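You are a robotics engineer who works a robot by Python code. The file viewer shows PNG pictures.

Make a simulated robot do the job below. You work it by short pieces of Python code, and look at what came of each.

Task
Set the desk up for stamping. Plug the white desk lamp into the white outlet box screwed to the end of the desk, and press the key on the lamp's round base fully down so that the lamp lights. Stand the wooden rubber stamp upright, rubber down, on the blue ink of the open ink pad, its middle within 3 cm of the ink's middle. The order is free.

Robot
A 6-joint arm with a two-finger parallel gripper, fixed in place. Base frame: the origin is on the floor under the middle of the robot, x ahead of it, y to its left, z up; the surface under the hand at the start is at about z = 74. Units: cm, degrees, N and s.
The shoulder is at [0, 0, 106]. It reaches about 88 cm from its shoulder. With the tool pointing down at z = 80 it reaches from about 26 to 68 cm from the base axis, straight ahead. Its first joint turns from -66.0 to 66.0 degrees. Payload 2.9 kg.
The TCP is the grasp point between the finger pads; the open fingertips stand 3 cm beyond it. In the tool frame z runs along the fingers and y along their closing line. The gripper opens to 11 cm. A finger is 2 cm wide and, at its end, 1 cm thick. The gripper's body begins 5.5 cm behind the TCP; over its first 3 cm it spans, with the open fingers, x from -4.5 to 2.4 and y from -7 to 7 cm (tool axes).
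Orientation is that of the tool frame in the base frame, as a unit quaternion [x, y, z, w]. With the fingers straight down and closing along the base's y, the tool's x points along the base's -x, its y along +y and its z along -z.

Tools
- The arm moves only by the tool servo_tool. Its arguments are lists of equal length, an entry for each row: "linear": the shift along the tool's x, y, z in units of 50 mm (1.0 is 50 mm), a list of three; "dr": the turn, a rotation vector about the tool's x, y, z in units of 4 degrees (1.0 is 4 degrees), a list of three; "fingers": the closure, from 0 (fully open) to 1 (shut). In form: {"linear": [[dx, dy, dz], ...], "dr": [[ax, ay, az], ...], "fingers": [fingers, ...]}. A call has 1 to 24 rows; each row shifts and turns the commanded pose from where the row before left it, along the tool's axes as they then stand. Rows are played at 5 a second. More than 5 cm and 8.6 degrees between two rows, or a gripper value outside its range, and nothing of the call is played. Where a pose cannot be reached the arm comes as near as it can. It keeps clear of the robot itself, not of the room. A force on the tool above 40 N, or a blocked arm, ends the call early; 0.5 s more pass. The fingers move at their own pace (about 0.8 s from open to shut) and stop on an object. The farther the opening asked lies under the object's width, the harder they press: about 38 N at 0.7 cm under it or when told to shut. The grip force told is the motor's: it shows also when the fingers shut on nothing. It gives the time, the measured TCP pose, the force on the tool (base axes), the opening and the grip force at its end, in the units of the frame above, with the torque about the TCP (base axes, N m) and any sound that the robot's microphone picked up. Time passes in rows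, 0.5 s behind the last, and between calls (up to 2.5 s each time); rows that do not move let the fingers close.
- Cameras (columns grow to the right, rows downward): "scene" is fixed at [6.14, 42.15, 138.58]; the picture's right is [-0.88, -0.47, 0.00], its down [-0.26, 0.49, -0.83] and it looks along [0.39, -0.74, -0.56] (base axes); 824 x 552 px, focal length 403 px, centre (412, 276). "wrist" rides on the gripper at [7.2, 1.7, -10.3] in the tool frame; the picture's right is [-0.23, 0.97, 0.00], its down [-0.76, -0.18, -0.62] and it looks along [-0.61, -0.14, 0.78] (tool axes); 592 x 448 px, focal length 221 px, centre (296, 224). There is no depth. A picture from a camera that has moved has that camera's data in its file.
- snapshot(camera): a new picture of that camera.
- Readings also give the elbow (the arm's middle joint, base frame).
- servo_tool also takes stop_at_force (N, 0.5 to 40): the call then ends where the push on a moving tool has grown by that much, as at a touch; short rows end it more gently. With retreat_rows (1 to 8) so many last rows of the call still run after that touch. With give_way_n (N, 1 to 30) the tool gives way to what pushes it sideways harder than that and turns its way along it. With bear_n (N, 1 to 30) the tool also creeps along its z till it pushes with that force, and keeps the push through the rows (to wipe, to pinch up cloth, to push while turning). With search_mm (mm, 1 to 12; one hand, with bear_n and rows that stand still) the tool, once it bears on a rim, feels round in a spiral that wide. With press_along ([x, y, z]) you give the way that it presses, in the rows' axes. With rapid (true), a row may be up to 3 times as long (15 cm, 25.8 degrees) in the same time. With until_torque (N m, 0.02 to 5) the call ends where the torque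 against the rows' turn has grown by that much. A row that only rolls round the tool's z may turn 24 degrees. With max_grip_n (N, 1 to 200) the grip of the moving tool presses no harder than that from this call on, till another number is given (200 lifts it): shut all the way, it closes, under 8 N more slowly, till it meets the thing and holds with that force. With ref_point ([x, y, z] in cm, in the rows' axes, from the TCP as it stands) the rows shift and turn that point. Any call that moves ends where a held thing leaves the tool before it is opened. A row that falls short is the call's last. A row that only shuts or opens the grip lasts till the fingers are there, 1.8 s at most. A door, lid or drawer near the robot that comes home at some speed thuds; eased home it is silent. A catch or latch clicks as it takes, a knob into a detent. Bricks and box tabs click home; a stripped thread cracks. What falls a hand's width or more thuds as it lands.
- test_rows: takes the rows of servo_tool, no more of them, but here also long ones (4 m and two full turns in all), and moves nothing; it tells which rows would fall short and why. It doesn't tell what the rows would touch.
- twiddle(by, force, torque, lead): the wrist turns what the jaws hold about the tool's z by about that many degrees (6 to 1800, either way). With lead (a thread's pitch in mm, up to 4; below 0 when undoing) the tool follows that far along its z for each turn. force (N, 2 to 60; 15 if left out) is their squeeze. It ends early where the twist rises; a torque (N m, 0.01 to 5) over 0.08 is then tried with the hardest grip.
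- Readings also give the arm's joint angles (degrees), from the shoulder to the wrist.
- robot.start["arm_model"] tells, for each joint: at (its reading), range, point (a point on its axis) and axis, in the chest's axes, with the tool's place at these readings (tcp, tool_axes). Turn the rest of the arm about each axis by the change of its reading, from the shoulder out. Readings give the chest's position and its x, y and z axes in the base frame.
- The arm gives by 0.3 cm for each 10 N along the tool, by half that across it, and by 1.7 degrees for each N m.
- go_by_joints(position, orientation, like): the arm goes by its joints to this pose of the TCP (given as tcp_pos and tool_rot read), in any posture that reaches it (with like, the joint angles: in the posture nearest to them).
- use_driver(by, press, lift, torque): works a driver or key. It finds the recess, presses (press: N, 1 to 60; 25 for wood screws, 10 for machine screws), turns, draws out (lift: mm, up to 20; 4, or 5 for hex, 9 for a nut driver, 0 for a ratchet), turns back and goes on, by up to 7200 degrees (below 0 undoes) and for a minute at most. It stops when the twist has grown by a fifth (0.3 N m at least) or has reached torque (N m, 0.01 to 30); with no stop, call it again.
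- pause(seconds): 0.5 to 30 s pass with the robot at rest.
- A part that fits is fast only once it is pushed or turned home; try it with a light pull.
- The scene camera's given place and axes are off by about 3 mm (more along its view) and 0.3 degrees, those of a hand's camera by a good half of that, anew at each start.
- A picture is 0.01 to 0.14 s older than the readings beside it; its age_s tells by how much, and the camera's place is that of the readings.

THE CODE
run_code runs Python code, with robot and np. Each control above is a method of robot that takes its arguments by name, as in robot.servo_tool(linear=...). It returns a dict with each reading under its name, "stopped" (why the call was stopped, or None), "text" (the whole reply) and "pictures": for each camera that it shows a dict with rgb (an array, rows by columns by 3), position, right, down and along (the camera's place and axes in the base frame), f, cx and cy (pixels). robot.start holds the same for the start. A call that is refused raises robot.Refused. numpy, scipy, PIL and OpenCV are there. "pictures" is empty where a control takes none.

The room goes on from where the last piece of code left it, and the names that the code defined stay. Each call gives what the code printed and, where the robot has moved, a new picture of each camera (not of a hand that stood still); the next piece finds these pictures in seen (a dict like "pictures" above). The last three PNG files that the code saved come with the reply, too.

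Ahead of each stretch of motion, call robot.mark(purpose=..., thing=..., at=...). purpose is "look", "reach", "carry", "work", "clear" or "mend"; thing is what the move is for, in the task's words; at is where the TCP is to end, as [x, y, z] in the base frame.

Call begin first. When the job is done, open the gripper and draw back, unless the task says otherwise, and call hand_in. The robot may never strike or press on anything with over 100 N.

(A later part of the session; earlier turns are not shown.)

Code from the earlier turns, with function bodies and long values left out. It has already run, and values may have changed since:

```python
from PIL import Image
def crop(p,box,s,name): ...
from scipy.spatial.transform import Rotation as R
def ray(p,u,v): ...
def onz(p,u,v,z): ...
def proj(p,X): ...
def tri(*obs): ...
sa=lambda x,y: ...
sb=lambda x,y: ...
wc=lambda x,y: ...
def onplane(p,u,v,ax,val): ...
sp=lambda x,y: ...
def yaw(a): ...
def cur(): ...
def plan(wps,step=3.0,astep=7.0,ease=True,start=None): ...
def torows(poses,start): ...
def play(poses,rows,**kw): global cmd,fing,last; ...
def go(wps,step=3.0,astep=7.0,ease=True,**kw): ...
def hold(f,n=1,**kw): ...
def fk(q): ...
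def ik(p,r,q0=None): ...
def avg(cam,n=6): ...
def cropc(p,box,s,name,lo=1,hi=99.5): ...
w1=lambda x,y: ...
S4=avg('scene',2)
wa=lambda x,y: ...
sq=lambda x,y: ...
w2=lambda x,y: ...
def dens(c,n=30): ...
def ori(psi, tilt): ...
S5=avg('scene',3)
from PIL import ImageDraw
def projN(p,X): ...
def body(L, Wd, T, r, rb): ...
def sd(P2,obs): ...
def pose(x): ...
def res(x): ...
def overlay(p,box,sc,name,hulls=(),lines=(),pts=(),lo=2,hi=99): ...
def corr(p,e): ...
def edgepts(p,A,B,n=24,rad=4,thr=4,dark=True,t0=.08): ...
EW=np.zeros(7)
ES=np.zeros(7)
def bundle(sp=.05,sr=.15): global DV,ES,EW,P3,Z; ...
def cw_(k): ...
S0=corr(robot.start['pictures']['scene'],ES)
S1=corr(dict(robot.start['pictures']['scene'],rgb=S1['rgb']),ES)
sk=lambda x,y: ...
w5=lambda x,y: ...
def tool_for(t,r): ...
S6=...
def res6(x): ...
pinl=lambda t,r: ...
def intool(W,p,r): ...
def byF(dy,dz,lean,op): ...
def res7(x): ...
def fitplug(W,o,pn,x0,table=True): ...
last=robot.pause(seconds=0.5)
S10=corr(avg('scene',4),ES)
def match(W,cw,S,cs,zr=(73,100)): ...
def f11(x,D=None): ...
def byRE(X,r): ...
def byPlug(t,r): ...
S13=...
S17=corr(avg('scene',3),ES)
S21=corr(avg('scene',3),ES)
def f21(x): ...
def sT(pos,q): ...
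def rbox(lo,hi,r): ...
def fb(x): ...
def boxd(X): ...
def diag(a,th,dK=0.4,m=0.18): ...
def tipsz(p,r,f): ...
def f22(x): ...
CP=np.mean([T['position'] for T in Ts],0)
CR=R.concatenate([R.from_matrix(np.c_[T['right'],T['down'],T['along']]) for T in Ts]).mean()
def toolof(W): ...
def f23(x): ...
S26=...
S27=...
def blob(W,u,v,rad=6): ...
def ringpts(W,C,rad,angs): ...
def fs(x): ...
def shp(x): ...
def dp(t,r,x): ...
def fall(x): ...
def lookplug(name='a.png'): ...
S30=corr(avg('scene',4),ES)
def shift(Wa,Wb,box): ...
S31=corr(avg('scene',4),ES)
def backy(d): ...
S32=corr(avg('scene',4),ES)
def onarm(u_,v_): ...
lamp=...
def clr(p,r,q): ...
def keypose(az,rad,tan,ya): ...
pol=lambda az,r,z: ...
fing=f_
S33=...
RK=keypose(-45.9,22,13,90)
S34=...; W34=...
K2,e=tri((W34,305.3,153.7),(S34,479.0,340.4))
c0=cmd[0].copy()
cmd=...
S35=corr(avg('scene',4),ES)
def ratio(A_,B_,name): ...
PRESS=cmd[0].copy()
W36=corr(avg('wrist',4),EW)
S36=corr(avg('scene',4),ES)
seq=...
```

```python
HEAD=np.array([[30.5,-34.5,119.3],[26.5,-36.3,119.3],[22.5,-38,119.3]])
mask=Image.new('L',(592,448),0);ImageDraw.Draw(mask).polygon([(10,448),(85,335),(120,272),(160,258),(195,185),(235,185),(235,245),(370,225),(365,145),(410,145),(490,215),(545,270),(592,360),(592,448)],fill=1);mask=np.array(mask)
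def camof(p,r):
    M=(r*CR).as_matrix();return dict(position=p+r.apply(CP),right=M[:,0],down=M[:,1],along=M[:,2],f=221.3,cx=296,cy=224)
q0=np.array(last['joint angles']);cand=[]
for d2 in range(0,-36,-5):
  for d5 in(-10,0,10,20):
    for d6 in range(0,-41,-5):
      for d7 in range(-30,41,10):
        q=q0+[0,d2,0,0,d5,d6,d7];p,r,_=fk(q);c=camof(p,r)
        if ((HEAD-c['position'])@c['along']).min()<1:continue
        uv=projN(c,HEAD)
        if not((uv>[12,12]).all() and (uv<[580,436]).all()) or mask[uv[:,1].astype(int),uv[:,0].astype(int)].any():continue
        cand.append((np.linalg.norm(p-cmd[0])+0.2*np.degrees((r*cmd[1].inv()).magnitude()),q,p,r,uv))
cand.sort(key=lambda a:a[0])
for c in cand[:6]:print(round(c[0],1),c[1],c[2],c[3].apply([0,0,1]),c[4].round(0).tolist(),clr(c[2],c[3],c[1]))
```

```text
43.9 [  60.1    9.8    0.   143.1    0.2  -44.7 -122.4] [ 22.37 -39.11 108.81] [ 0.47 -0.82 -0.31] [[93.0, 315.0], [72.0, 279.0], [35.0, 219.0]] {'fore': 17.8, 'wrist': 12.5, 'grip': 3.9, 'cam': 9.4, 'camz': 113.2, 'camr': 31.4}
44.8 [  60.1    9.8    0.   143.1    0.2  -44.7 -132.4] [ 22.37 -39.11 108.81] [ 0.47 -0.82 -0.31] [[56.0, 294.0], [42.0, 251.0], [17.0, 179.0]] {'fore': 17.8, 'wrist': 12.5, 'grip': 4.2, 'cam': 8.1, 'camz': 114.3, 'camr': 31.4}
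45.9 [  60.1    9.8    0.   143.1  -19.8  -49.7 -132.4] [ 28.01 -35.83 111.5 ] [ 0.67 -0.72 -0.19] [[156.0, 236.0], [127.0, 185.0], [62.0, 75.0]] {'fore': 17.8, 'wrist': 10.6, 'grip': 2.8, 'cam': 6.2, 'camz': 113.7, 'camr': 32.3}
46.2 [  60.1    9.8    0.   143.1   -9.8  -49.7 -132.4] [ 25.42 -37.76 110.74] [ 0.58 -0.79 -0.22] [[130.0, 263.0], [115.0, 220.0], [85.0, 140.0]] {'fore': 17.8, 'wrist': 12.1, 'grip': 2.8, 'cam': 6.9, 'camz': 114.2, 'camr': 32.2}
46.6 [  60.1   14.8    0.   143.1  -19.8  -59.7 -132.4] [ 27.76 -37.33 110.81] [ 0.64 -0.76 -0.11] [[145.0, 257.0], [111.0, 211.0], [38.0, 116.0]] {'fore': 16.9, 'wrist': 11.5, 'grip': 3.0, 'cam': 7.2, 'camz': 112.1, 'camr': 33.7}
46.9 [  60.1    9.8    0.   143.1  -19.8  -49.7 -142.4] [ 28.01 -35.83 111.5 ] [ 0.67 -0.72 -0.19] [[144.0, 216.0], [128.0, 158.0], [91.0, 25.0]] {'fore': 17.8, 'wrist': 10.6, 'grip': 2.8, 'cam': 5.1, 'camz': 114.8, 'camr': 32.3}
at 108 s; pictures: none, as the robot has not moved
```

```python
cand=[]
for d1 in(0,-10):
 for d2 in range(0,-31,-5):
  for d5 in(-20,0,10,20):
    for d6 in range(-20,-81,-5):
      pb_,rb_,_=fk(q0+[d1,d2,0,0,d5,d6,0])
      for d7 in range(-40,61,10):
        q=q0+[d1,d2,0,0,d5,d6,d7];p,r=pb_,rb_*R.from_euler('z',d7,degrees=True);c=camof(p,r)
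        if ((HEAD[:2]-c['position'])@c['along']).min()<1:continue
        uv=projN(c,HEAD[:2])
        if not((uv>[12,12]).all() and (uv<[580,436]).all()) or mask[uv[:,1].astype(int),uv[:,0].astype(int)].any():continue
        cand.append((np.linalg.norm(p-cmd[0])+0.05*np.degrees((r*cmd[1].inv()).magnitude()),q,p,r,uv))
cand.sort(key=lambda a:a[0])
for c in cand[:14]:print(round(c[0],1),c[1],c[2],c[3].apply([0,0,1]),c[4].round(0).tolist(),clr(c[2],c[3],c[1]))
```

```text
26.5 [  50.1   44.8    0.   143.1  -39.8  -99.7 -112.4] [ 31.25 -34.76  99.79] [ 0.56 -0.83 -0.01] [[86.0, 311.0], [14.0, 292.0]] {'fore': 11.4, 'wrist': 6.8, 'grip': 1.5, 'cam': 12.1, 'camz': 93.7, 'camr': 33.1}
27.6 [  50.1   44.8    0.   143.1    0.2 -104.7  -82.4] [ 29.79 -35.69 100.92] [ 0.64 -0.76  0.12] [[101.0, 273.0], [36.0, 251.0]] {'fore': 11.4, 'wrist': 10.0, 'grip': 3.3, 'cam': 15.7, 'camz': 94.8, 'camr': 33.9}
27.6 [  50.1   44.8    0.   143.1   -9.8 -104.7  -92.4] [ 29.92 -35.58 100.94] [ 0.6  -0.79  0.11] [[98.0, 273.0], [33.0, 248.0]] {'fore': 11.4, 'wrist': 9.2, 'grip': 2.8, 'cam': 15.1, 'camz': 94.9, 'camr': 33.9}
27.7 [  50.1   44.8    0.   143.1  -19.8 -104.7 -102.4] [ 30.05 -35.48 100.98] [ 0.57 -0.82  0.1 ] [[94.0, 274.0], [29.0, 246.0]] {'fore': 11.4, 'wrist': 8.5, 'grip': 2.4, 'cam': 14.4, 'camz': 95.1, 'camr': 33.6}
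27.7 [  50.1   44.8    0.   143.1  -39.8 -104.7 -122.4] [ 30.29 -35.32 101.14] [ 0.51 -0.86  0.06] [[82.0, 279.0], [16.0, 246.0]] {'fore': 11.4, 'wrist': 7.2, 'grip': 2.0, 'cam': 13.2, 'camz': 95.8, 'camr': 32.8}
27.9 [  60.1   44.8    0.   143.1  -19.8  -99.7 -112.4] [ 24.01 -40.    99.33] [ 0.45 -0.89  0.02] [[83.0, 335.0], [34.0, 310.0]] {'fore': 14.8, 'wrist': 14.0, 'grip': 8.2, 'cam': 20.6, 'camz': 96.0, 'camr': 33.7}
28.1 [  60.1   44.8    0.   143.1  -39.8  -99.7 -132.4] [ 24.74 -39.66  99.79] [ 0.4  -0.92 -0.01] [[69.0, 341.0], [16.0, 311.0]] {'fore': 14.8, 'wrist': 12.3, 'grip': 7.2, 'cam': 19.2, 'camz': 96.8, 'camr': 33.1}
29.6 [  60.1   44.8    0.   143.1  -19.8 -104.7 -122.4] [ 23.44 -40.17 100.98] [ 0.42 -0.9   0.1 ] [[72.0, 303.0], [31.0, 268.0]] {'fore': 14.8, 'wrist': 14.0, 'grip': 8.3, 'cam': 20.8, 'camz': 98.3, 'camr': 33.3}
29.6 [  60.1   44.8    0.   143.1   -9.8 -104.7 -112.4] [ 23.29 -40.24 100.94] [ 0.46 -0.88  0.11] [[80.0, 298.0], [39.0, 266.0]] {'fore': 14.8, 'wrist': 14.9, 'grip': 8.8, 'cam': 21.1, 'camz': 98.1, 'camr': 33.8}
29.6 [  60.1   44.8    0.   143.1    0.2 -104.7 -102.4] [ 23.15 -40.32 100.92] [ 0.5  -0.86  0.12] [[86.0, 295.0], [45.0, 265.0]] {'fore': 14.8, 'wrist': 15.8, 'grip': 9.3, 'cam': 21.2, 'camz': 98.0, 'camr': 33.9}
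29.9 [ 50.1  39.8   0.  143.1   0.2 -99.7 -82.4] [ 30.14 -36.11 103.26] [ 0.64 -0.76  0.12] [[115.0, 275.0], [48.0, 251.0]] {'fore': 12.0, 'wrist': 10.0, 'grip': 3.5, 'cam': 15.8, 'camz': 97.2, 'camr': 34.5}
29.9 [ 50.1  39.8   0.  143.1  -9.8 -99.7 -92.4] [ 30.49 -35.81 103.3 ] [ 0.61 -0.78  0.12] [[110.0, 272.0], [41.0, 245.0]] {'fore': 12.0, 'wrist': 9.1, 'grip': 2.9, 'cam': 15.0, 'camz': 97.2, 'camr': 34.5}
29.9 [  50.1   39.8    0.   143.1  -19.8  -99.7 -102.4] [ 30.84 -35.53 103.42] [ 0.59 -0.8   0.11] [[104.0, 269.0], [34.0, 239.0]] {'fore': 12.0, 'wrist': 8.3, 'grip': 2.3, 'cam': 14.2, 'camz': 97.4, 'camr': 34.3}
30.0 [  60.1   39.8    0.   143.1   -9.8  -94.7 -112.4] [ 24.14 -40.53 101.58] [ 0.49 -0.87  0.03] [[64.0, 317.0], [13.0, 286.0]] {'fore': 15.5, 'wrist': 14.8, 'grip': 8.7, 'cam': 19.3, 'camz': 99.8, 'camr': 34.7}
at 108 s; pictures: none, as the robot has not moved
```

```python
qs,_=ik(*cmd);qL=qs+[0,0,0,0,0,-78,0]
w=np.r_[.4,.75,np.ones(10),.75,.4];ss=np.cumsum(w)/w.sum()
LOOK=[(*fk(qs+(qL-qs)*s_)[:2],1.0) for s_ in ss];HOV=list(cmd);rows=torows(LOOK,cmd)
print([clr(p,r,qs+(qL-qs)*s_)['grip'] for (p,r,f),s_ in zip(LOOK,ss)],[tipsz(*a)[:,2].min().round(1) for a in LOOK[:4]])
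t=robot.test_rows(**rows)['text'];print(t)
if 'every row' in t:
    robot.mark(purpose='look',thing='white desk lamp',at=LOOK[-1][0].round(1).tolist())
    play(LOOK,rows)
    W37=corr(avg('wrist',4),EW);crop(W37,(0,200,200,420),4.5,'a.png');print(projN(W37,HEAD))
```

```text
[3.5, 3.4, 3.8, 4.4, 4.7, 5.2, 5.8, 6.1, 6.4, 6.8, 7.3, 7.7, 7.9, 8.0] [np.float64(78.0), np.float64(78.6), np.float64(79.6), np.float64(80.9)]
would fall short: row 10 (row 10: joint 1 at its end (1 is at the shoulder); short by 1.8 cm and 5.0 degrees; another posture of the arm reaches the last pose)
at 108 s; pictures: scene, wrist
```

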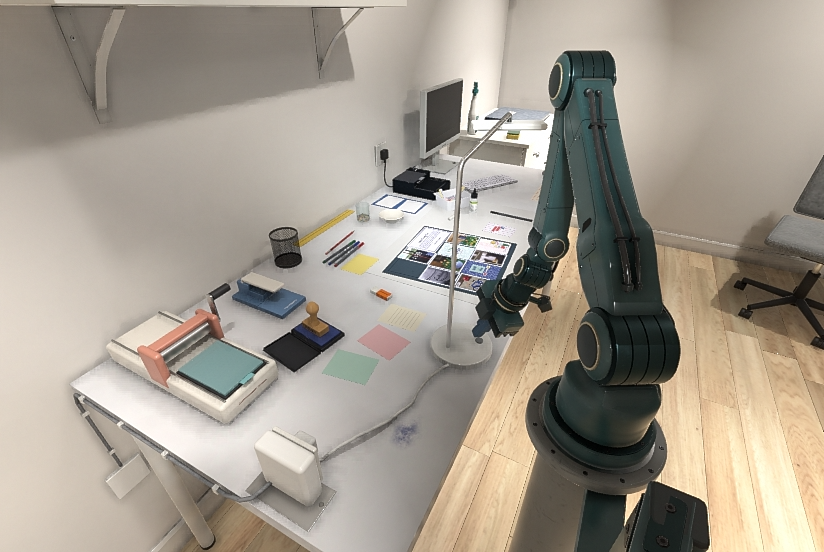

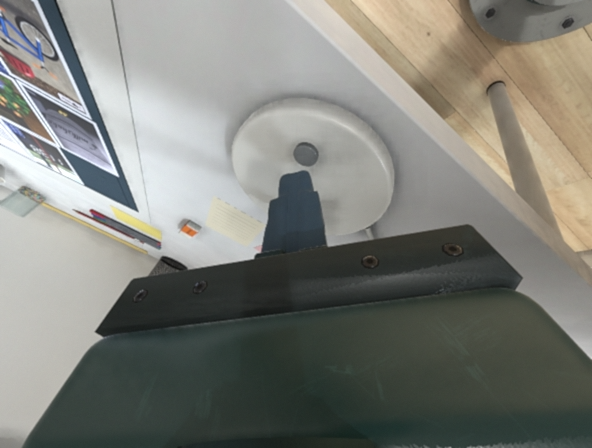

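```python
cand=[]
for d1 in(0,2):
 for d2 in range(-15,-41,-3):
  for d4 in(0,3):
   for d5 in(0,10,20):
    for d6 in range(-20,-43,-5):
      pb_,rb_,_=fk(qs+[d1,d2,0,d4,d5,d6,0])
      for d7 in range(-30,31,10):
        q=qs+[d1,d2,0,d4,d5,d6,d7];p,r=pb_,rb_*R.from_euler('z',d7,degrees=True);c=camof(p,r)
        if ((HEAD[:2]-c['position'])@c['along']).min()<1:continue
        uv=projN(c,HEAD[:2])
        if not((uv>[12,12]).all() and (uv<[580,436]).all()) or mask[uv[:,1].astype(int),uv[:,0].astype(int)].any():continue
        cl=clr(p,r,q);cand.append((-min(cl['grip'],cl['cam']),q,p,r,uv,cl))
cand.sort(key=lambda a:a[0])
for c in cand[:10]:print(c[1],c[2],c[3].apply([0,0,1]),c[4].round(0).tolist(),c[5])
```

```text
[  61.55   23.08    0.    146.05   -9.53  -64.29 -111.59] [ 23.67 -38.62 103.44] [ 0.52 -0.81 -0.25] [[72.0, 344.0], [12.0, 320.0]] {'fore': 17.7, 'wrist': 15.0, 'grip': 8.4, 'cam': 15.4, 'camz': 104.4, 'camr': 32.1}
[  61.55   20.08    0.    146.05   -9.53  -59.29 -111.59] [ 23.72 -38.17 104.14] [ 0.53 -0.8  -0.28] [[80.0, 340.0], [22.0, 316.0]] {'fore': 17.7, 'wrist': 14.9, 'grip': 8.2, 'cam': 14.6, 'camz': 105.4, 'camr': 31.7}
[  61.55   17.08    0.    146.05    0.47  -54.29 -111.59] [ 21.03 -39.18 104.59] [ 0.45 -0.83 -0.32] [[59.0, 354.0], [14.0, 326.0]] {'fore': 17.9, 'wrist': 15.5, 'grip': 8.0, 'cam': 14.0, 'camz': 107.7, 'camr': 31.0}
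[  59.55   20.08    0.    146.05    0.47  -64.29 -111.59] [ 22.85 -39.17 105.62] [ 0.49 -0.85 -0.21] [[76.0, 322.0], [34.0, 288.0]] {'fore': 17.0, 'wrist': 15.5, 'grip': 7.4, 'cam': 13.3, 'camz': 107.6, 'camr': 32.3}
[  61.55   20.08    0.    146.05    0.47  -64.29 -111.59] [ 21.47 -39.95 105.62] [ 0.46 -0.86 -0.21] [[84.0, 338.0], [47.0, 308.0]] {'fore': 17.7, 'wrist': 15.6, 'grip': 7.4, 'cam': 14.0, 'camz': 107.6, 'camr': 32.3}
[  59.55   14.08    0.    146.05    0.47  -49.29 -111.59] [ 22.09 -37.96 105.25] [ 0.47 -0.81 -0.36] [[62.0, 335.0], [15.0, 303.0]] {'fore': 17.6, 'wrist': 15.0, 'grip': 7.3, 'cam': 12.9, 'camz': 108.7, 'camr': 30.3}
[  61.55   20.08    0.    146.05   -9.53  -64.29 -121.59] [ 23.7  -38.68 105.81] [ 0.53 -0.83 -0.2 ] [[76.0, 307.0], [30.0, 273.0]] {'fore': 17.7, 'wrist': 15.0, 'grip': 7.3, 'cam': 12.8, 'camz': 107.8, 'camr': 32.2}
[  61.55   14.08    0.    146.05    0.47  -49.29 -111.59] [ 20.76 -38.71 105.25] [ 0.44 -0.82 -0.36] [[72.0, 351.0], [32.0, 322.0]] {'fore': 18.2, 'wrist': 15.0, 'grip': 7.3, 'cam': 13.5, 'camz': 108.7, 'camr': 30.3}
[  61.55   23.08    0.    143.05  -19.53  -64.29 -121.59] [ 26.65 -38.88 105.59] [ 0.59 -0.79 -0.18] [[82.0, 325.0], [12.0, 298.0]] {'fore': 16.9, 'wrist': 13.7, 'grip': 7.2, 'cam': 12.8, 'camz': 105.9, 'camr': 34.1}
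[  59.55   14.08    0.    146.05   -9.53  -49.29 -111.59] [ 24.92 -36.19 105.5 ] [ 0.57 -0.75 -0.35] [[84.0, 312.0], [21.0, 282.0]] {'fore': 17.6, 'wrist': 13.7, 'grip': 6.8, 'cam': 12.7, 'camz': 107.5, 'camr': 30.4}
at 108 s; pictures: none, as the robot has not moved
```

```python
qL=np.array([60,17.5,0,145,-2,-56,-114.0])
w=np.r_[.4,.75,np.ones(11),.75,.4];ss=np.cumsum(w)/w.sum()
QQ=[qs+(qL-qs)*s_ for s_ in ss];LOOK=[(*fk(q)[:2],1.0) for q in QQ];rows=torows(LOOK,cmd)
print([clr(p,r,q)['grip'] for (p,r,f),q in zip(LOOK,QQ)],projN(camof(*LOOK[-1][:2]),HEAD))
t=robot.test_rows(**rows)['text'];print(t)
if 'every row' in t:
    robot.mark(purpose='look',thing='white desk lamp',at=LOOK[-1][0].round(1).tolist())
    play(LOOK,rows)
    W37=corr(avg('wrist',4),EW);crop(W37,(0,200,200,420),4.5,'a.png');print(projN(W37,HEAD))
    S37=corr(avg('scene',4),ES);ratio(S0,S37,'b.png')
```

```text
[3.6, 3.8, 4.1, 4.6, 5.2, 5.8, 6.3, 6.7, 7.0, 7.3, 7.7, 8.0, 8.3, 8.0, 7.3] [[ 62.55 333.19]
 [ 12.29 301.56]
 [-79.68 247.14]]
every row is in reach
time: 111.5
tcp_pos: [22.75, -39.05, 105.11]
tool_rot: [-0.36, 0.717, -0.595, 0.047]
force: [-0.6, -0.2, 0.1]
ft_torque: [0.01, -0.03, 0.0]
width: 0.0
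grip_force: 29.6
joint angles: [60.9, 18.0, 0.0, 145.2, -3.6, -56.4, -115.6]
elbow: [6.92, -12.4, 139.81]
joints allow a turn about the tool's z of: [290.0, -60.0]
chest position: [-0.02, -0.03, 105.91]
chest axes: [[1.0, 0.0, 0.0], [0.0, 1.0, 0.0], [0.0, 0.0, 1.0]]
[[ 59.41 333.69]
 [  8.82 302.4 ]
 [-83.31 248.87]]
median [1. 1. 1.]
at 111 s; pictures: scene, wrist, a.png, b.png
```

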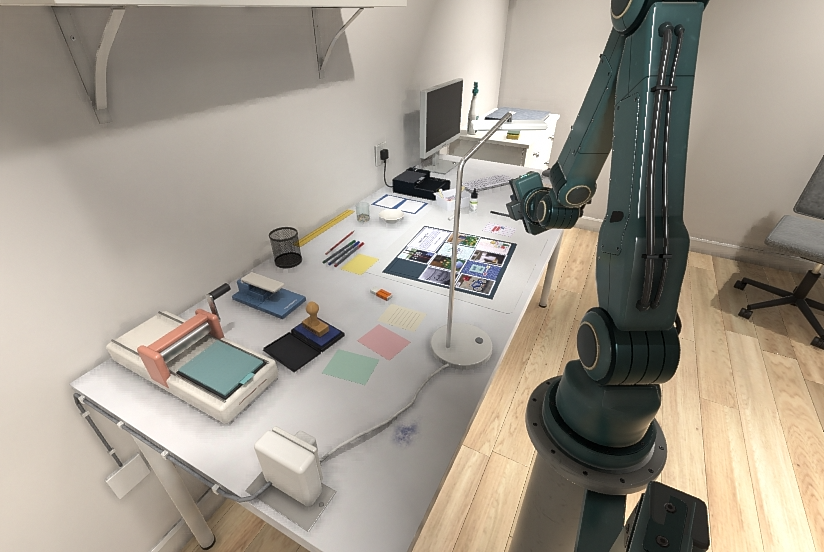

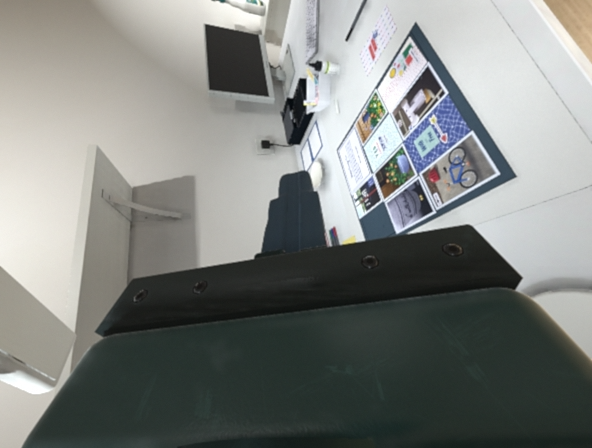

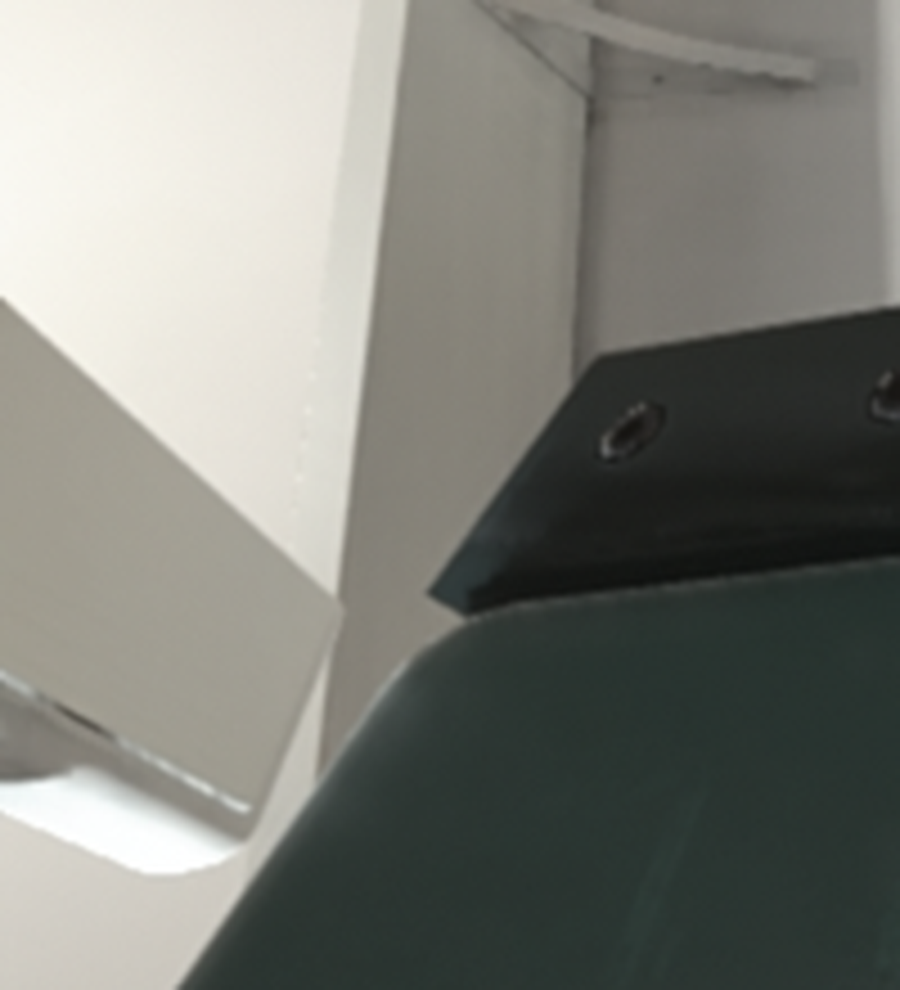

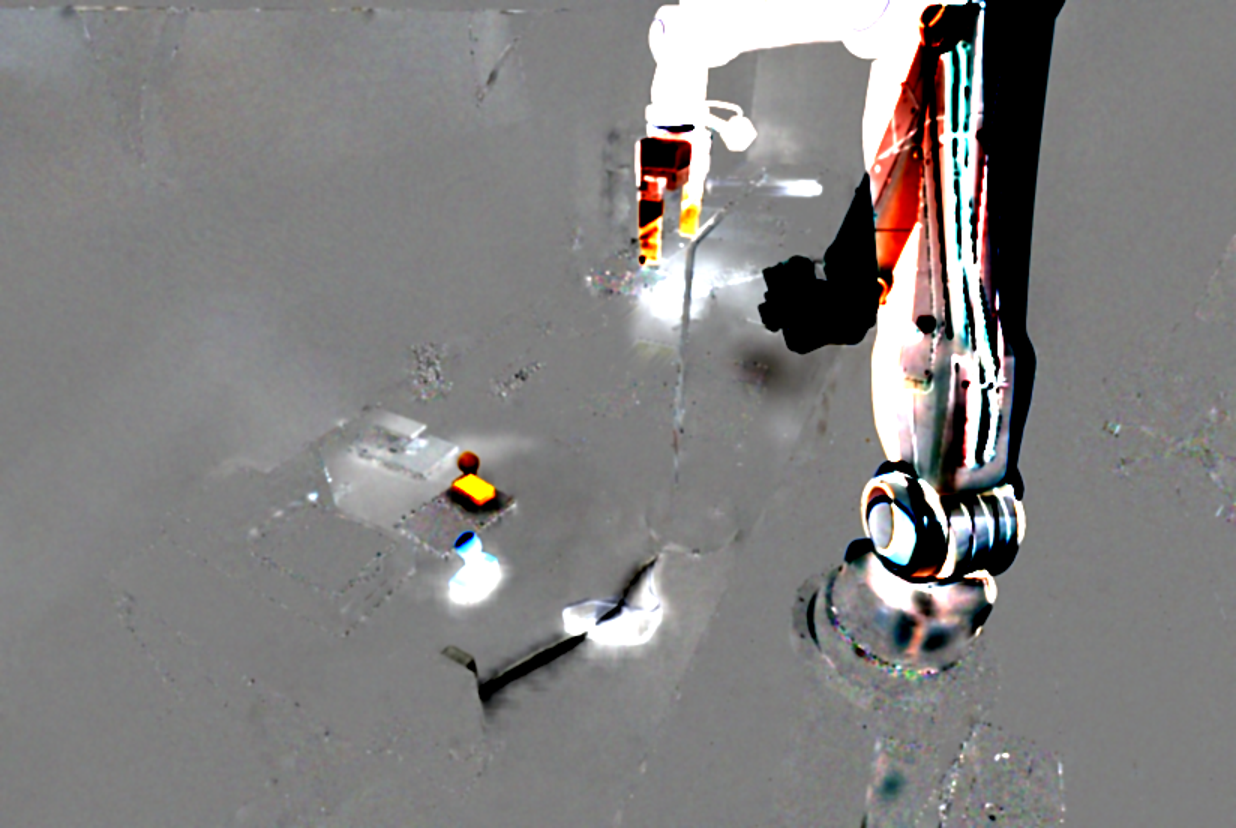

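```python
print('diffuser',W37['rgb'][320:340,10:40].mean((0,1)),'shelf underside',W37['rgb'][230:270,95:120].mean((0,1)))
ratio(S35,S36,'a.png');ratio(S36,S37,'b.png')
L_=[S27,S30,S31,S32,S34,S35,S36,S37]
Image.fromarray(np.concatenate([S['rgb'][117:136,468:552] for S in L_],0)).resize((84*7,19*8*7),Image.NEAREST).save('c.png')
for S in L_: print(S['rgb'][126:133,522:540].astype(float).mean((1,2)).round(0),S['rgb'][126:133,477:486].astype(float).mean((1,2)).round(0))
```

```text
diffuser [160.9  157.41 145.71] shelf underside [138.43 135.27 125.58]
median [1. 1. 1.]
median [1. 1. 1.]
[249. 251. 254. 176. 237. 255. 255.] [255. 255. 255. 226. 148. 255. 254.]
[249. 251. 253. 175. 245. 254. 255.] [255. 255. 255. 223. 153. 255. 254.]
[247. 249. 253. 171. 244. 255. 255.] [255. 255. 255. 220. 153. 255. 254.]
[247. 249. 253. 173. 233. 255. 255.] [255. 255. 255. 224. 146. 255. 254.]
[228. 230. 234. 161. 225. 255. 255.] [254. 255. 255. 224. 147. 255. 254.]
[214. 217. 220. 155. 220. 255. 255.] [255. 255. 255. 226. 147. 255. 254.]
[229. 232. 235. 164. 230. 255. 255.] [254. 255. 255. 225. 148. 255. 254.]
[247. 250. 253. 174. 236. 255. 255.] [255. 255. 255. 226. 147. 255. 254.]
at 111 s; pictures: a.png, b.png, c.png
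```

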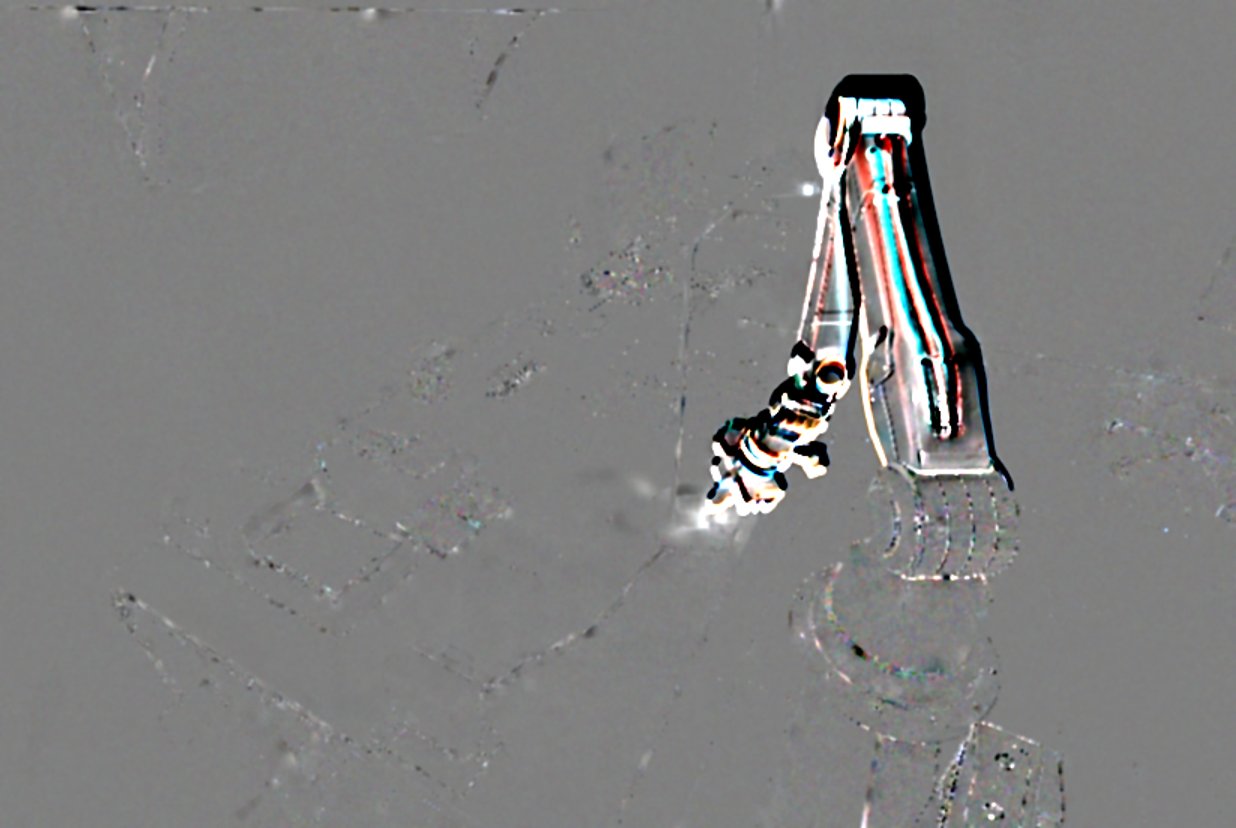

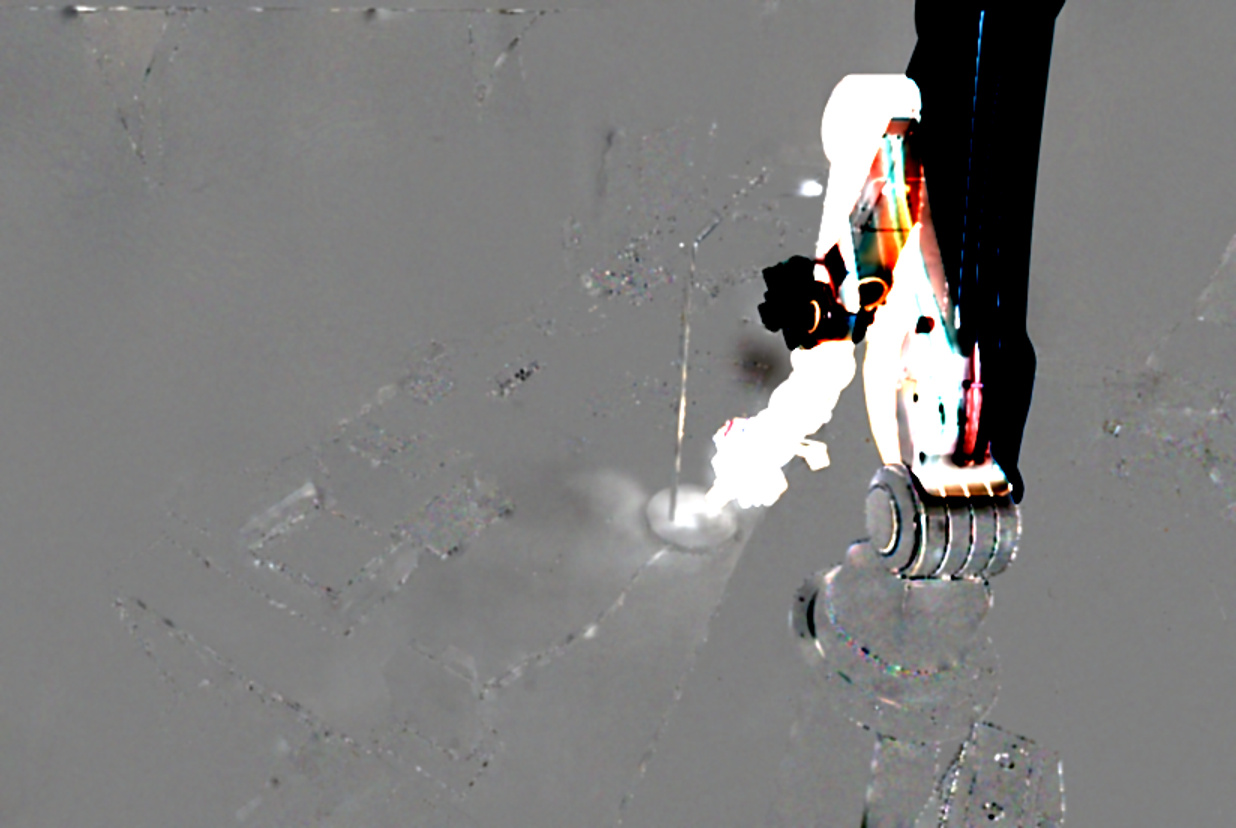

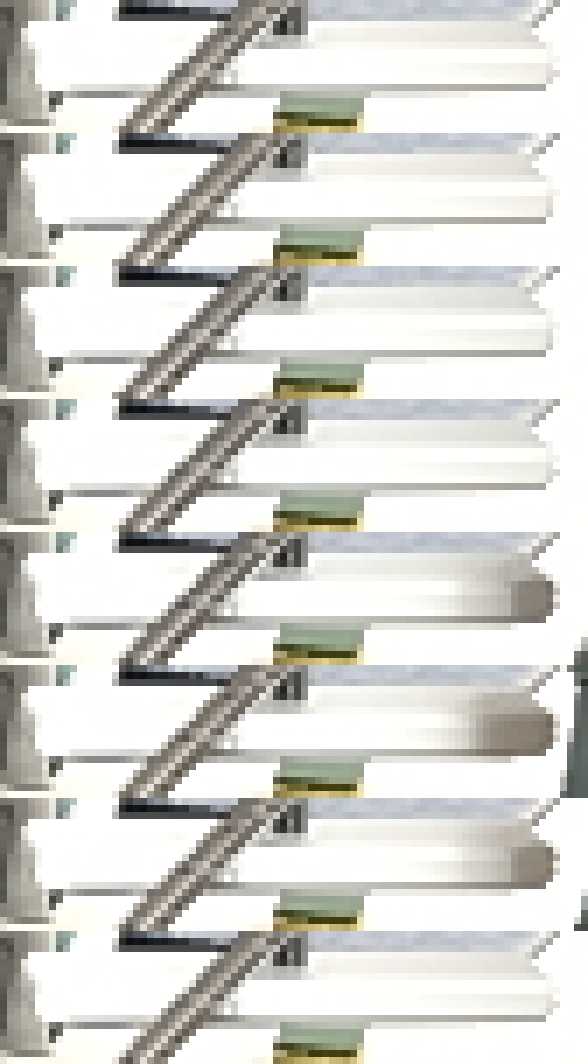

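```python
robot.mark(purpose='reach',thing="key on the lamp's round base",at=PRESS.round(1).tolist())
H2=(PRESS+[0,0,1.3],RK);qH,_=ik(*H2,qs)
back=[(*fk(qL+(qH-qL)*s_)[:2],1.0) for s_ in ss];rows=torows(back,cmd)
t=robot.test_rows(**rows)['text'];print(t,min(clr(p,r,qL+(qH-qL)*s_)['grip'] for (p,r,f),s_ in zip(back,ss)))
def sig(S):
    a=S['rgb'].astype(float);ref=a[60:200,700:780].mean();return round(a[255:285,745:790].mean()/ref,3),round(a[400:440,440:465].mean()/ref,3),a[300:315,485:510].mean((0,1))/ref
if 'every row' in t:
    play(back,rows)
    W38=corr(avg('wrist',3),EW);S38=corr(avg('scene',3),ES);p,r=toolof(W38);print(p+r.apply([0.8,0.7,3.1]),K2)
    overlay(W38,(220,100,380,240),6,'a.png',[],[],[K2,p+r.apply([0.8,0.7,3.1]),np.r_[(p+r.apply([0.8,0.7,3.1]))[:2],K2[2]]])
    for S in(S0,S34,S36,S38):print(sig(S))
```

```text
every row is in reach 3.5
time: 114.8
tcp_pos: [23.51, -24.66, 80.2]
tool_rot: [-0.384, 0.897, -0.132, 0.173]
force: [0.3, 0.6, -1.1]
ft_torque: [0.02, 0.02, -0.04]
width: 0.0
grip_force: 29.4
joint angles: [59.9, 46.0, 0.0, 141.8, -19.6, -24.8, -111.8]
elbow: [14.56, -24.78, 129.54]
joints allow a turn about the tool's z of: [280.0, -60.0]
chest position: [-0.02, -0.03, 105.91]
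chest axes: [[1.0, 0.0, 0.0], [0.0, 1.0, 0.0], [0.0, 0.0, 1.0]]
[ 23.99 -25.04  76.97] [ 24.   -24.86  75.9 ]
(np.float64(0.418), np.float64(0.724), array([1.26, 1.24, 1.21]))
(np.float64(0.378), np.float64(0.788), array([0.23, 0.27, 0.25]))
(np.float64(0.419), np.float64(0.74), array([0.22, 0.25, 0.23]))
(np.float64(0.417), np.float64(0.74), array([0.22, 0.25, 0.23]))
at 115 s; pictures: scene, wrist, a.png
```

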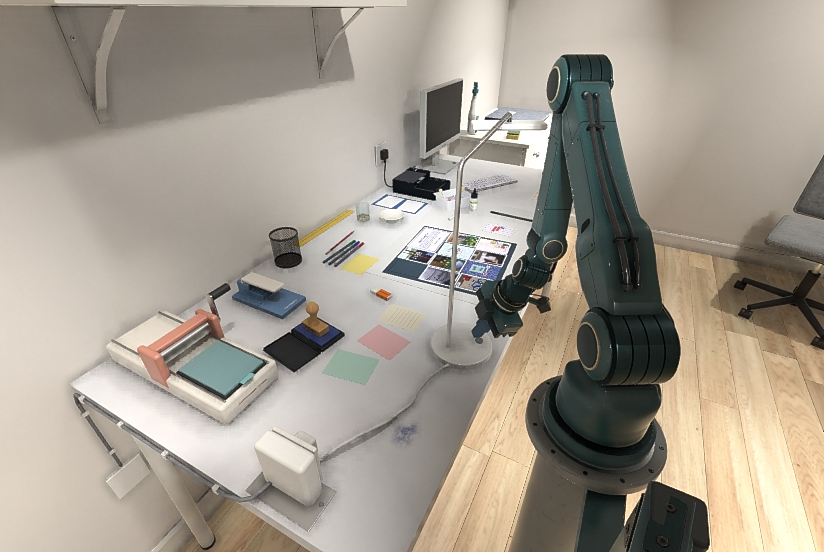

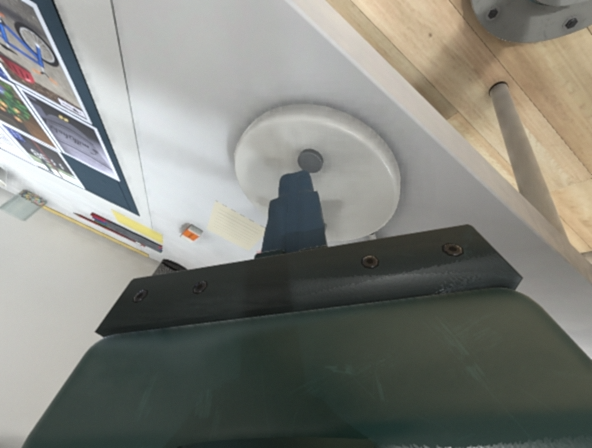

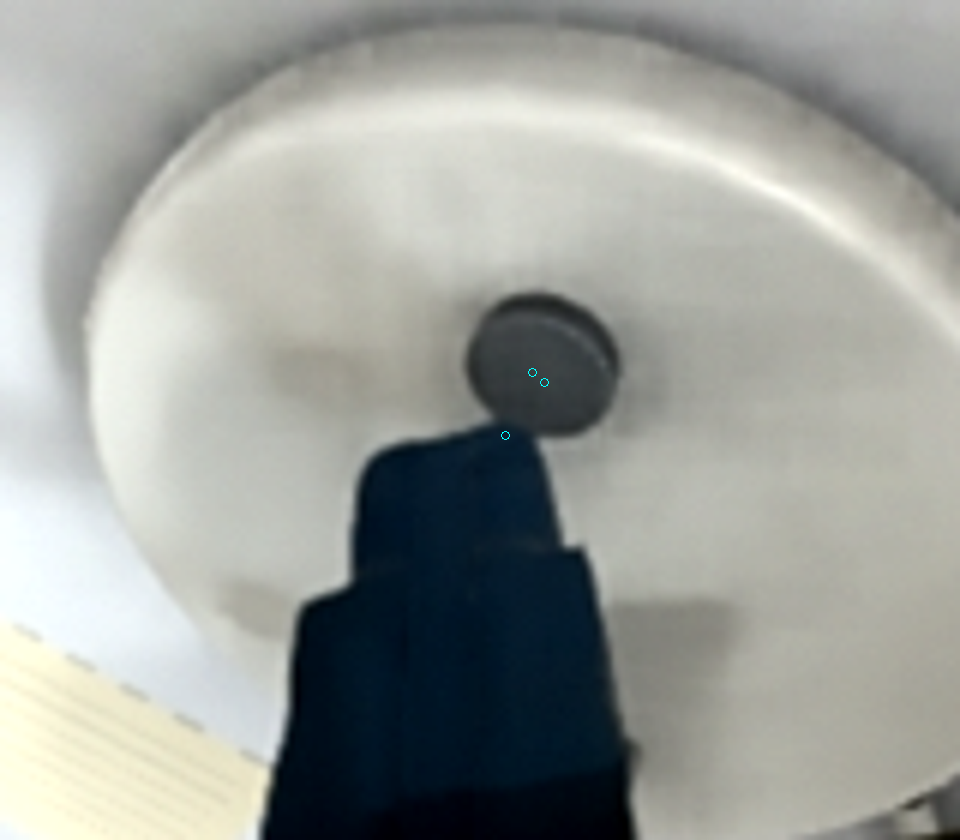

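```python
robot.mark(purpose='work',thing="key on the lamp's round base",at=PRESS.round(1).tolist())
c0=cmd[0].copy()
go([(c0+[-0.05,0.1,-2.1],RK)],step=0.16,ease=False,stop_at_force=13)
if last['stopped']: cmd=[np.r_[c0[:2]+[-0.04,0.07],cur()[0][2]],RK]
robot.mark(purpose='clear',thing="key on the lamp's round base",at=c0.round(1).tolist())
go([(c0,RK)],step=0.7)
W39=corr(avg('wrist',4),EW);S39=corr(avg('scene',5),ES);ratio(S38,S39,'a.png');print(sig(S38),sig(S39))
```

```text
time: 118.0
tcp_pos: [23.57, -24.51, 79.06]
tool_rot: [-0.383, 0.897, -0.135, 0.175]
force: [0.5, 0.6, 3.7]
ft_torque: [0.01, 0.01, 0.0]
width: 0.0
grip_force: 29.3
joint angles: [60.3, 48.6, 0.0, 141.5, -20.4, -27.0, -113.2]
elbow: [14.64, -25.61, 128.09]
joints allow a turn about the tool's z of: [280.0, -60.0]
chest position: [-0.02, -0.03, 105.91]
chest axes: [[1.0, 0.0, 0.0], [0.0, 1.0, 0.0], [0.0, 0.0, 1.0]]
heard: click
stopped in row 13: the force on the tool changed by as much as was asked; the commanded pose now lies on the row's line, as far along as the tool got
time: 119.2
tcp_pos: [23.63, -24.69, 80.23]
tool_rot: [-0.383, 0.897, -0.135, 0.175]
force: [0.0, -0.1, 0.6]
ft_torque: [0.02, -0.05, -0.01]
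width: 0.0
grip_force: 29.8
joint angles: [60.3, 46.0, 0.0, 142.0, -20.0, -25.0, -112.4]
elbow: [14.05, -24.72, 129.69]
joints allow a turn about the tool's z of: [280.0, -60.0]
chest position: [-0.02, -0.03, 105.91]
chest axes: [[1.0, 0.0, 0.0], [0.0, 1.0, 0.0], [0.0, 0.0, 1.0]]
median [0.98 0.99 0.99]
(np.float64(0.417), np.float64(0.74), array([0.22, 0.25, 0.23])) (np.float64(0.377), np.float64(0.789), array([0.23, 0.26, 0.24]))
at 119 s; pictures: scene, wrist, a.png
```

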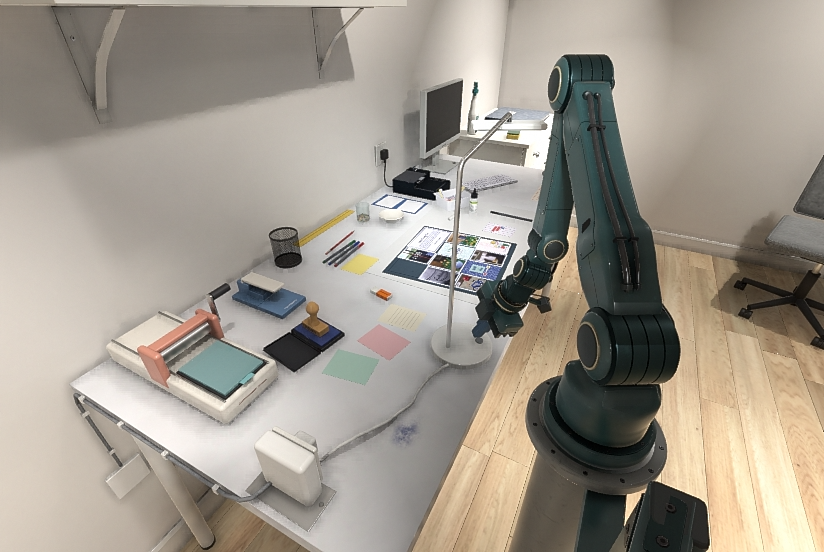

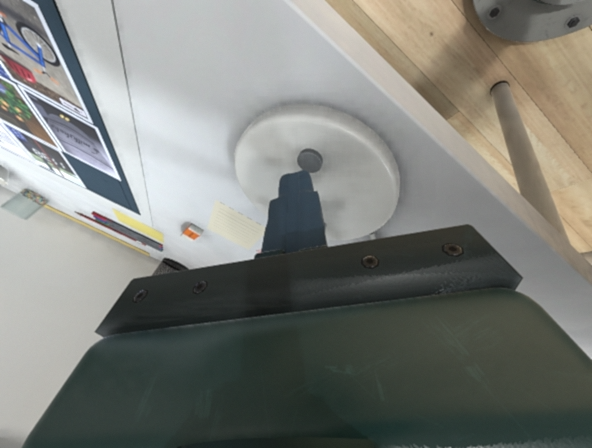

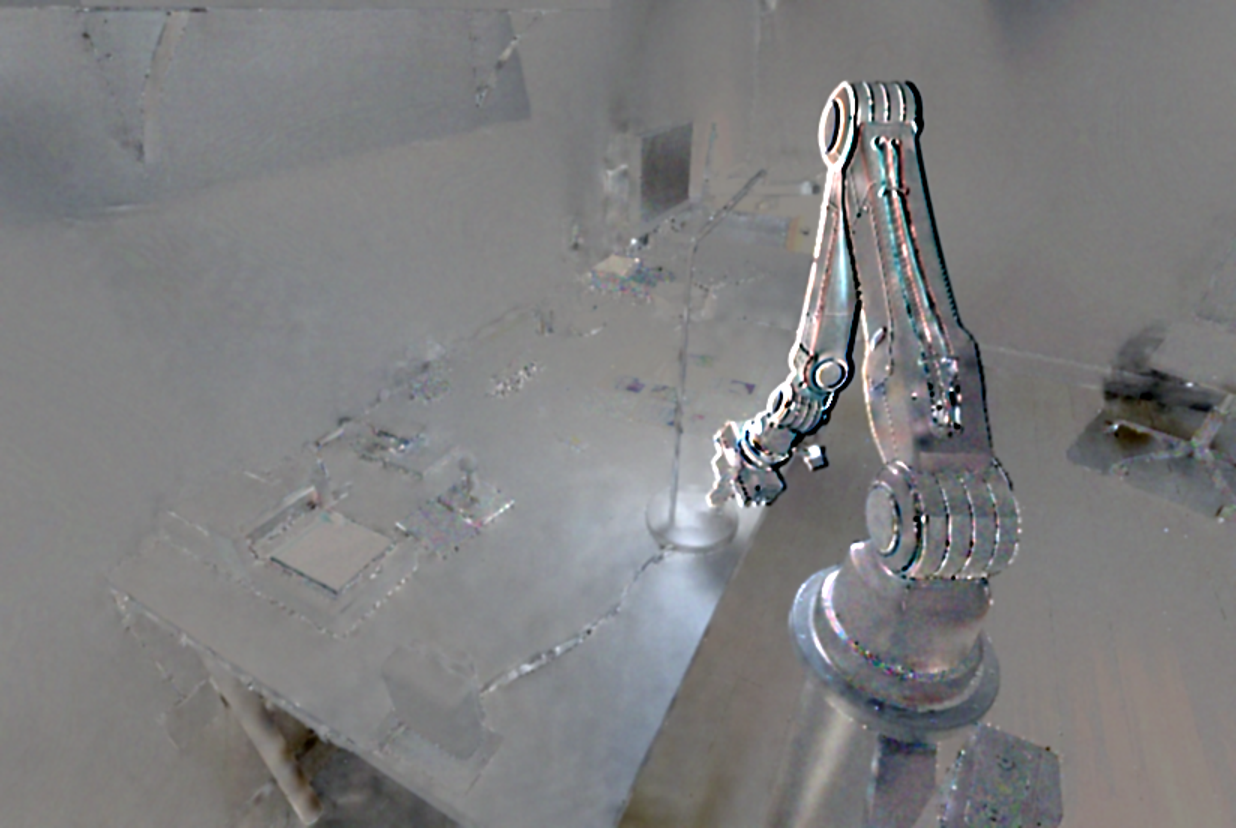

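```python
print('cmd', cmd, 'fing', fing)
print('ss', ss)
print('qH', qH, 'qL', qL)
for s_ in ss:
    q = np.array(qH)+(np.array(qL)-np.array(qH))*s_
    p, r = fk(q)[:2]
    print(round(float(s_),3), np.round(p,2), clr(p,r,q))
```

```text
cmd [array([ 23.78, -24.56,  80.41]), Rotation.from_matrix(array([[-0.64, -0.65,  0.42],
                            [-0.74,  0.67, -0.11],
                            [-0.21, -0.37, -0.9 ]]))] fing 1.0
ss [0.03 0.09 0.16 0.24 0.31 0.39 0.46 0.54 0.61 0.69 0.76 0.84 0.91 0.97
 1.  ]
qH [  59.72   45.43    0.    141.9   -19.61  -24.43 -111.83] qL [  60.    17.5    0.   145.    -2.   -56.  -114. ]
0.03 [ 23.85 -25.21  80.91] {'fore': 14.5, 'wrist': 11.8, 'grip': 3.6, 'cam': 17.1, 'camz': 86.8, 'camr': 24.6}
0.086 [ 23.98 -26.41  81.91] {'fore': 14.8, 'wrist': 12.0, 'grip': 3.8, 'cam': 17.5, 'camz': 87.8, 'camr': 25.1}
0.162 [ 24.12 -27.95  83.33] {'fore': 15.1, 'wrist': 12.2, 'grip': 4.2, 'cam': 17.9, 'camz': 89.2, 'camr': 25.7}
0.237 [ 24.23 -29.43  84.87] {'fore': 15.4, 'wrist': 12.5, 'grip': 4.7, 'cam': 18.3, 'camz': 90.6, 'camr': 26.4}
0.312 [ 24.3  -30.83  86.52] {'fore': 15.6, 'wrist': 12.7, 'grip': 5.3, 'cam': 18.7, 'camz': 92.1, 'camr': 27.0}
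0.387 [ 24.34 -32.15  88.26] {'fore': 15.9, 'wrist': 13.0, 'grip': 6.0, 'cam': 19.1, 'camz': 93.7, 'camr': 27.7}
0.462 [ 24.34 -33.38  90.11] {'fore': 16.1, 'wrist': 13.3, 'grip': 6.4, 'cam': 19.6, 'camz': 95.4, 'camr': 28.3}
0.538 [ 24.3  -34.52  92.04] {'fore': 16.3, 'wrist': 13.6, 'grip': 6.7, 'cam': 20.0, 'camz': 97.1, 'camr': 28.9}
0.613 [ 24.22 -35.54  94.05] {'fore': 16.4, 'wrist': 13.9, 'grip': 7.1, 'cam': 19.5, 'camz': 98.8, 'camr': 29.5}
0.688 [ 24.1  -36.45  96.14] {'fore': 16.5, 'wrist': 14.2, 'grip': 7.4, 'cam': 18.1, 'camz': 100.6, 'camr': 30.0}
0.763 [ 23.94 -37.25  98.3 ] {'fore': 16.6, 'wrist': 14.5, 'grip': 7.7, 'cam': 16.6, 'camz': 102.4, 'camr': 30.6}
0.838 [ 23.73 -37.92 100.51] {'fore': 16.7, 'wrist': 14.8, 'grip': 8.0, 'cam': 15.2, 'camz': 104.2, 'camr': 31.0}
0.914 [ 23.48 -38.46 102.76] {'fore': 16.8, 'wrist': 15.0, 'grip': 8.3, 'cam': 13.9, 'camz': 106.0, 'camr': 31.4}
0.97 [ 23.26 -38.79 104.48] {'fore': 17.0, 'wrist': 15.2, 'grip': 8.0, 'cam': 13.0, 'camz': 107.4, 'camr': 31.7}
1.0 [ 23.14 -38.93 105.41] {'fore': 17.1, 'wrist': 14.9, 'grip': 7.3, 'cam': 12.6, 'camz': 108.2, 'camr': 31.9}
at 119 s; pictures: none, as the robot has not moved
```

```python
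qH_=np.array(qH,float); qL_=np.array(qL,float)
fs=[1,1,1,1,0.85,0.7,0.55,0.4,0.25,0.1,0,0,0,0,0]
poses=[(*fk(qH_+(qL_-qH_)*s_)[:2], f) for s_,f in zip(ss,fs)]
# clearance of the opening fingers to the lamp
for (p,r,f) in poses:
    w=(1-f)*5.5+1
    pts=np.array([[x,sg*w,z] for x in(-1,1) for sg in(-1,1) for z in np.linspace(-5,3,5)])
    X=p+r.apply(pts)
    print(np.round(p,1),f,round(float(np.linalg.norm(X[:,None]-lamp,axis=2).min()),1),round(float(X[:,2].min()),1))
rows=torows(poses,cmd)
t=robot.test_rows(**rows); print(t['text'])
```

```text
[ 23.8 -25.2  80.9] 1 6.2 77.6
[ 24.  -26.4  81.9] 1 7.2 78.7
[ 24.1 -28.   83.3] 1 8.6 80.1
[ 24.2 -29.4  84.9] 1 9.8 81.8
[ 24.3 -30.8  86.5] 0.85 10.7 83.0
[ 24.3 -32.2  88.3] 0.7 11.6 84.2
[ 24.3 -33.4  90.1] 0.55 12.4 85.5
[ 24.3 -34.5  92. ] 0.4 13.2 86.8
[ 24.2 -35.5  94.1] 0.25 14.1 88.1
[ 24.1 -36.5  96.1] 0.1 14.9 89.5
[ 23.9 -37.2  98.3] 0 13.6 91.1
[ 23.7 -37.9 100.5] 0 11.5 93.4
[ 23.5 -38.5 102.8] 0 9.4 95.7
[ 23.3 -38.8 104.5] 0 7.9 97.5
[ 23.1 -38.9 105.4] 0 7.1 98.4
every row is in reach
at 119 s; pictures: scene, wrist
```

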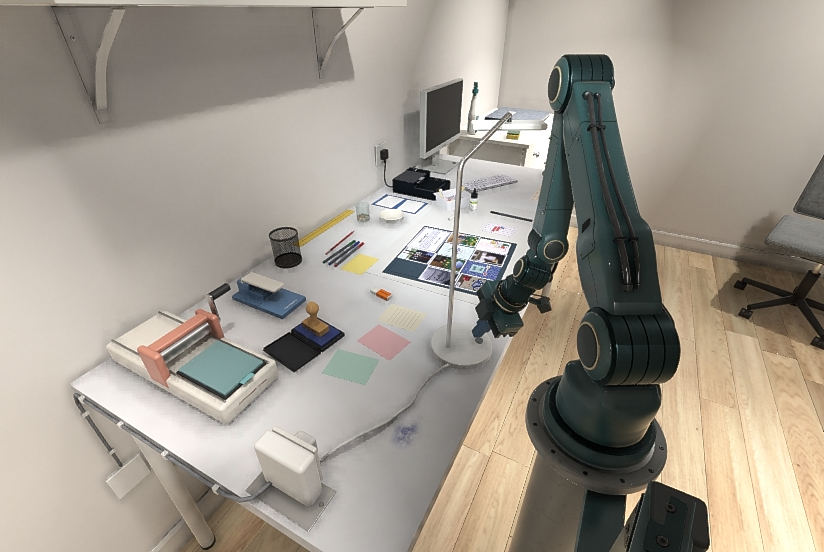

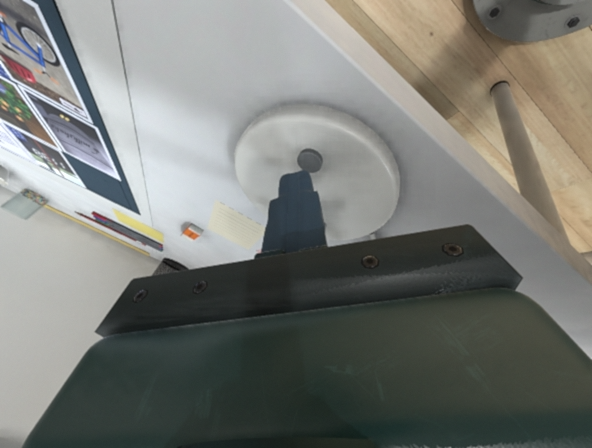

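```python
robot.mark(purpose='clear', thing="key on the lamp's round base", at=[float(v) for v in np.round(poses[-1][0],1)])
play(poses,rows)
S40=robot.snapshot(camera='scene')['pictures']['scene']
W40=robot.snapshot(camera='wrist')['pictures']['wrist']
print(sig(S40))
print(W40['rgb'][300:340,10:60].reshape(-1,3).mean(0), W40['rgb'][300:340,10:60].reshape(-1,3).max(0))
```

```text
time: 122.6
tcp_pos: [22.78, -38.82, 105.41]
tool_rot: [-0.36, 0.717, -0.595, 0.048]
force: [0.0, -0.1, -0.6]
ft_torque: [0.02, 0.01, 0.0]
width: 11.02
grip_force: 0.0
joint angles: [60.9, 17.5, 0.0, 145.3, -3.7, -56.0, -115.8]
elbow: [6.87, -11.88, 140.19]
joints allow a turn about the tool's z of: [290.0, -60.0]
chest position: [-0.02, -0.03, 105.91]
chest axes: [[1.0, 0.0, 0.0], [0.0, 1.0, 0.0], [0.0, 0.0, 1.0]]
(np.float64(0.38), np.float64(0.776), array([1.31, 1.3 , 1.28]))
[153.53 151.28 141.79] [219 216 208]
at 123 s; pictures: scene, wrist
```

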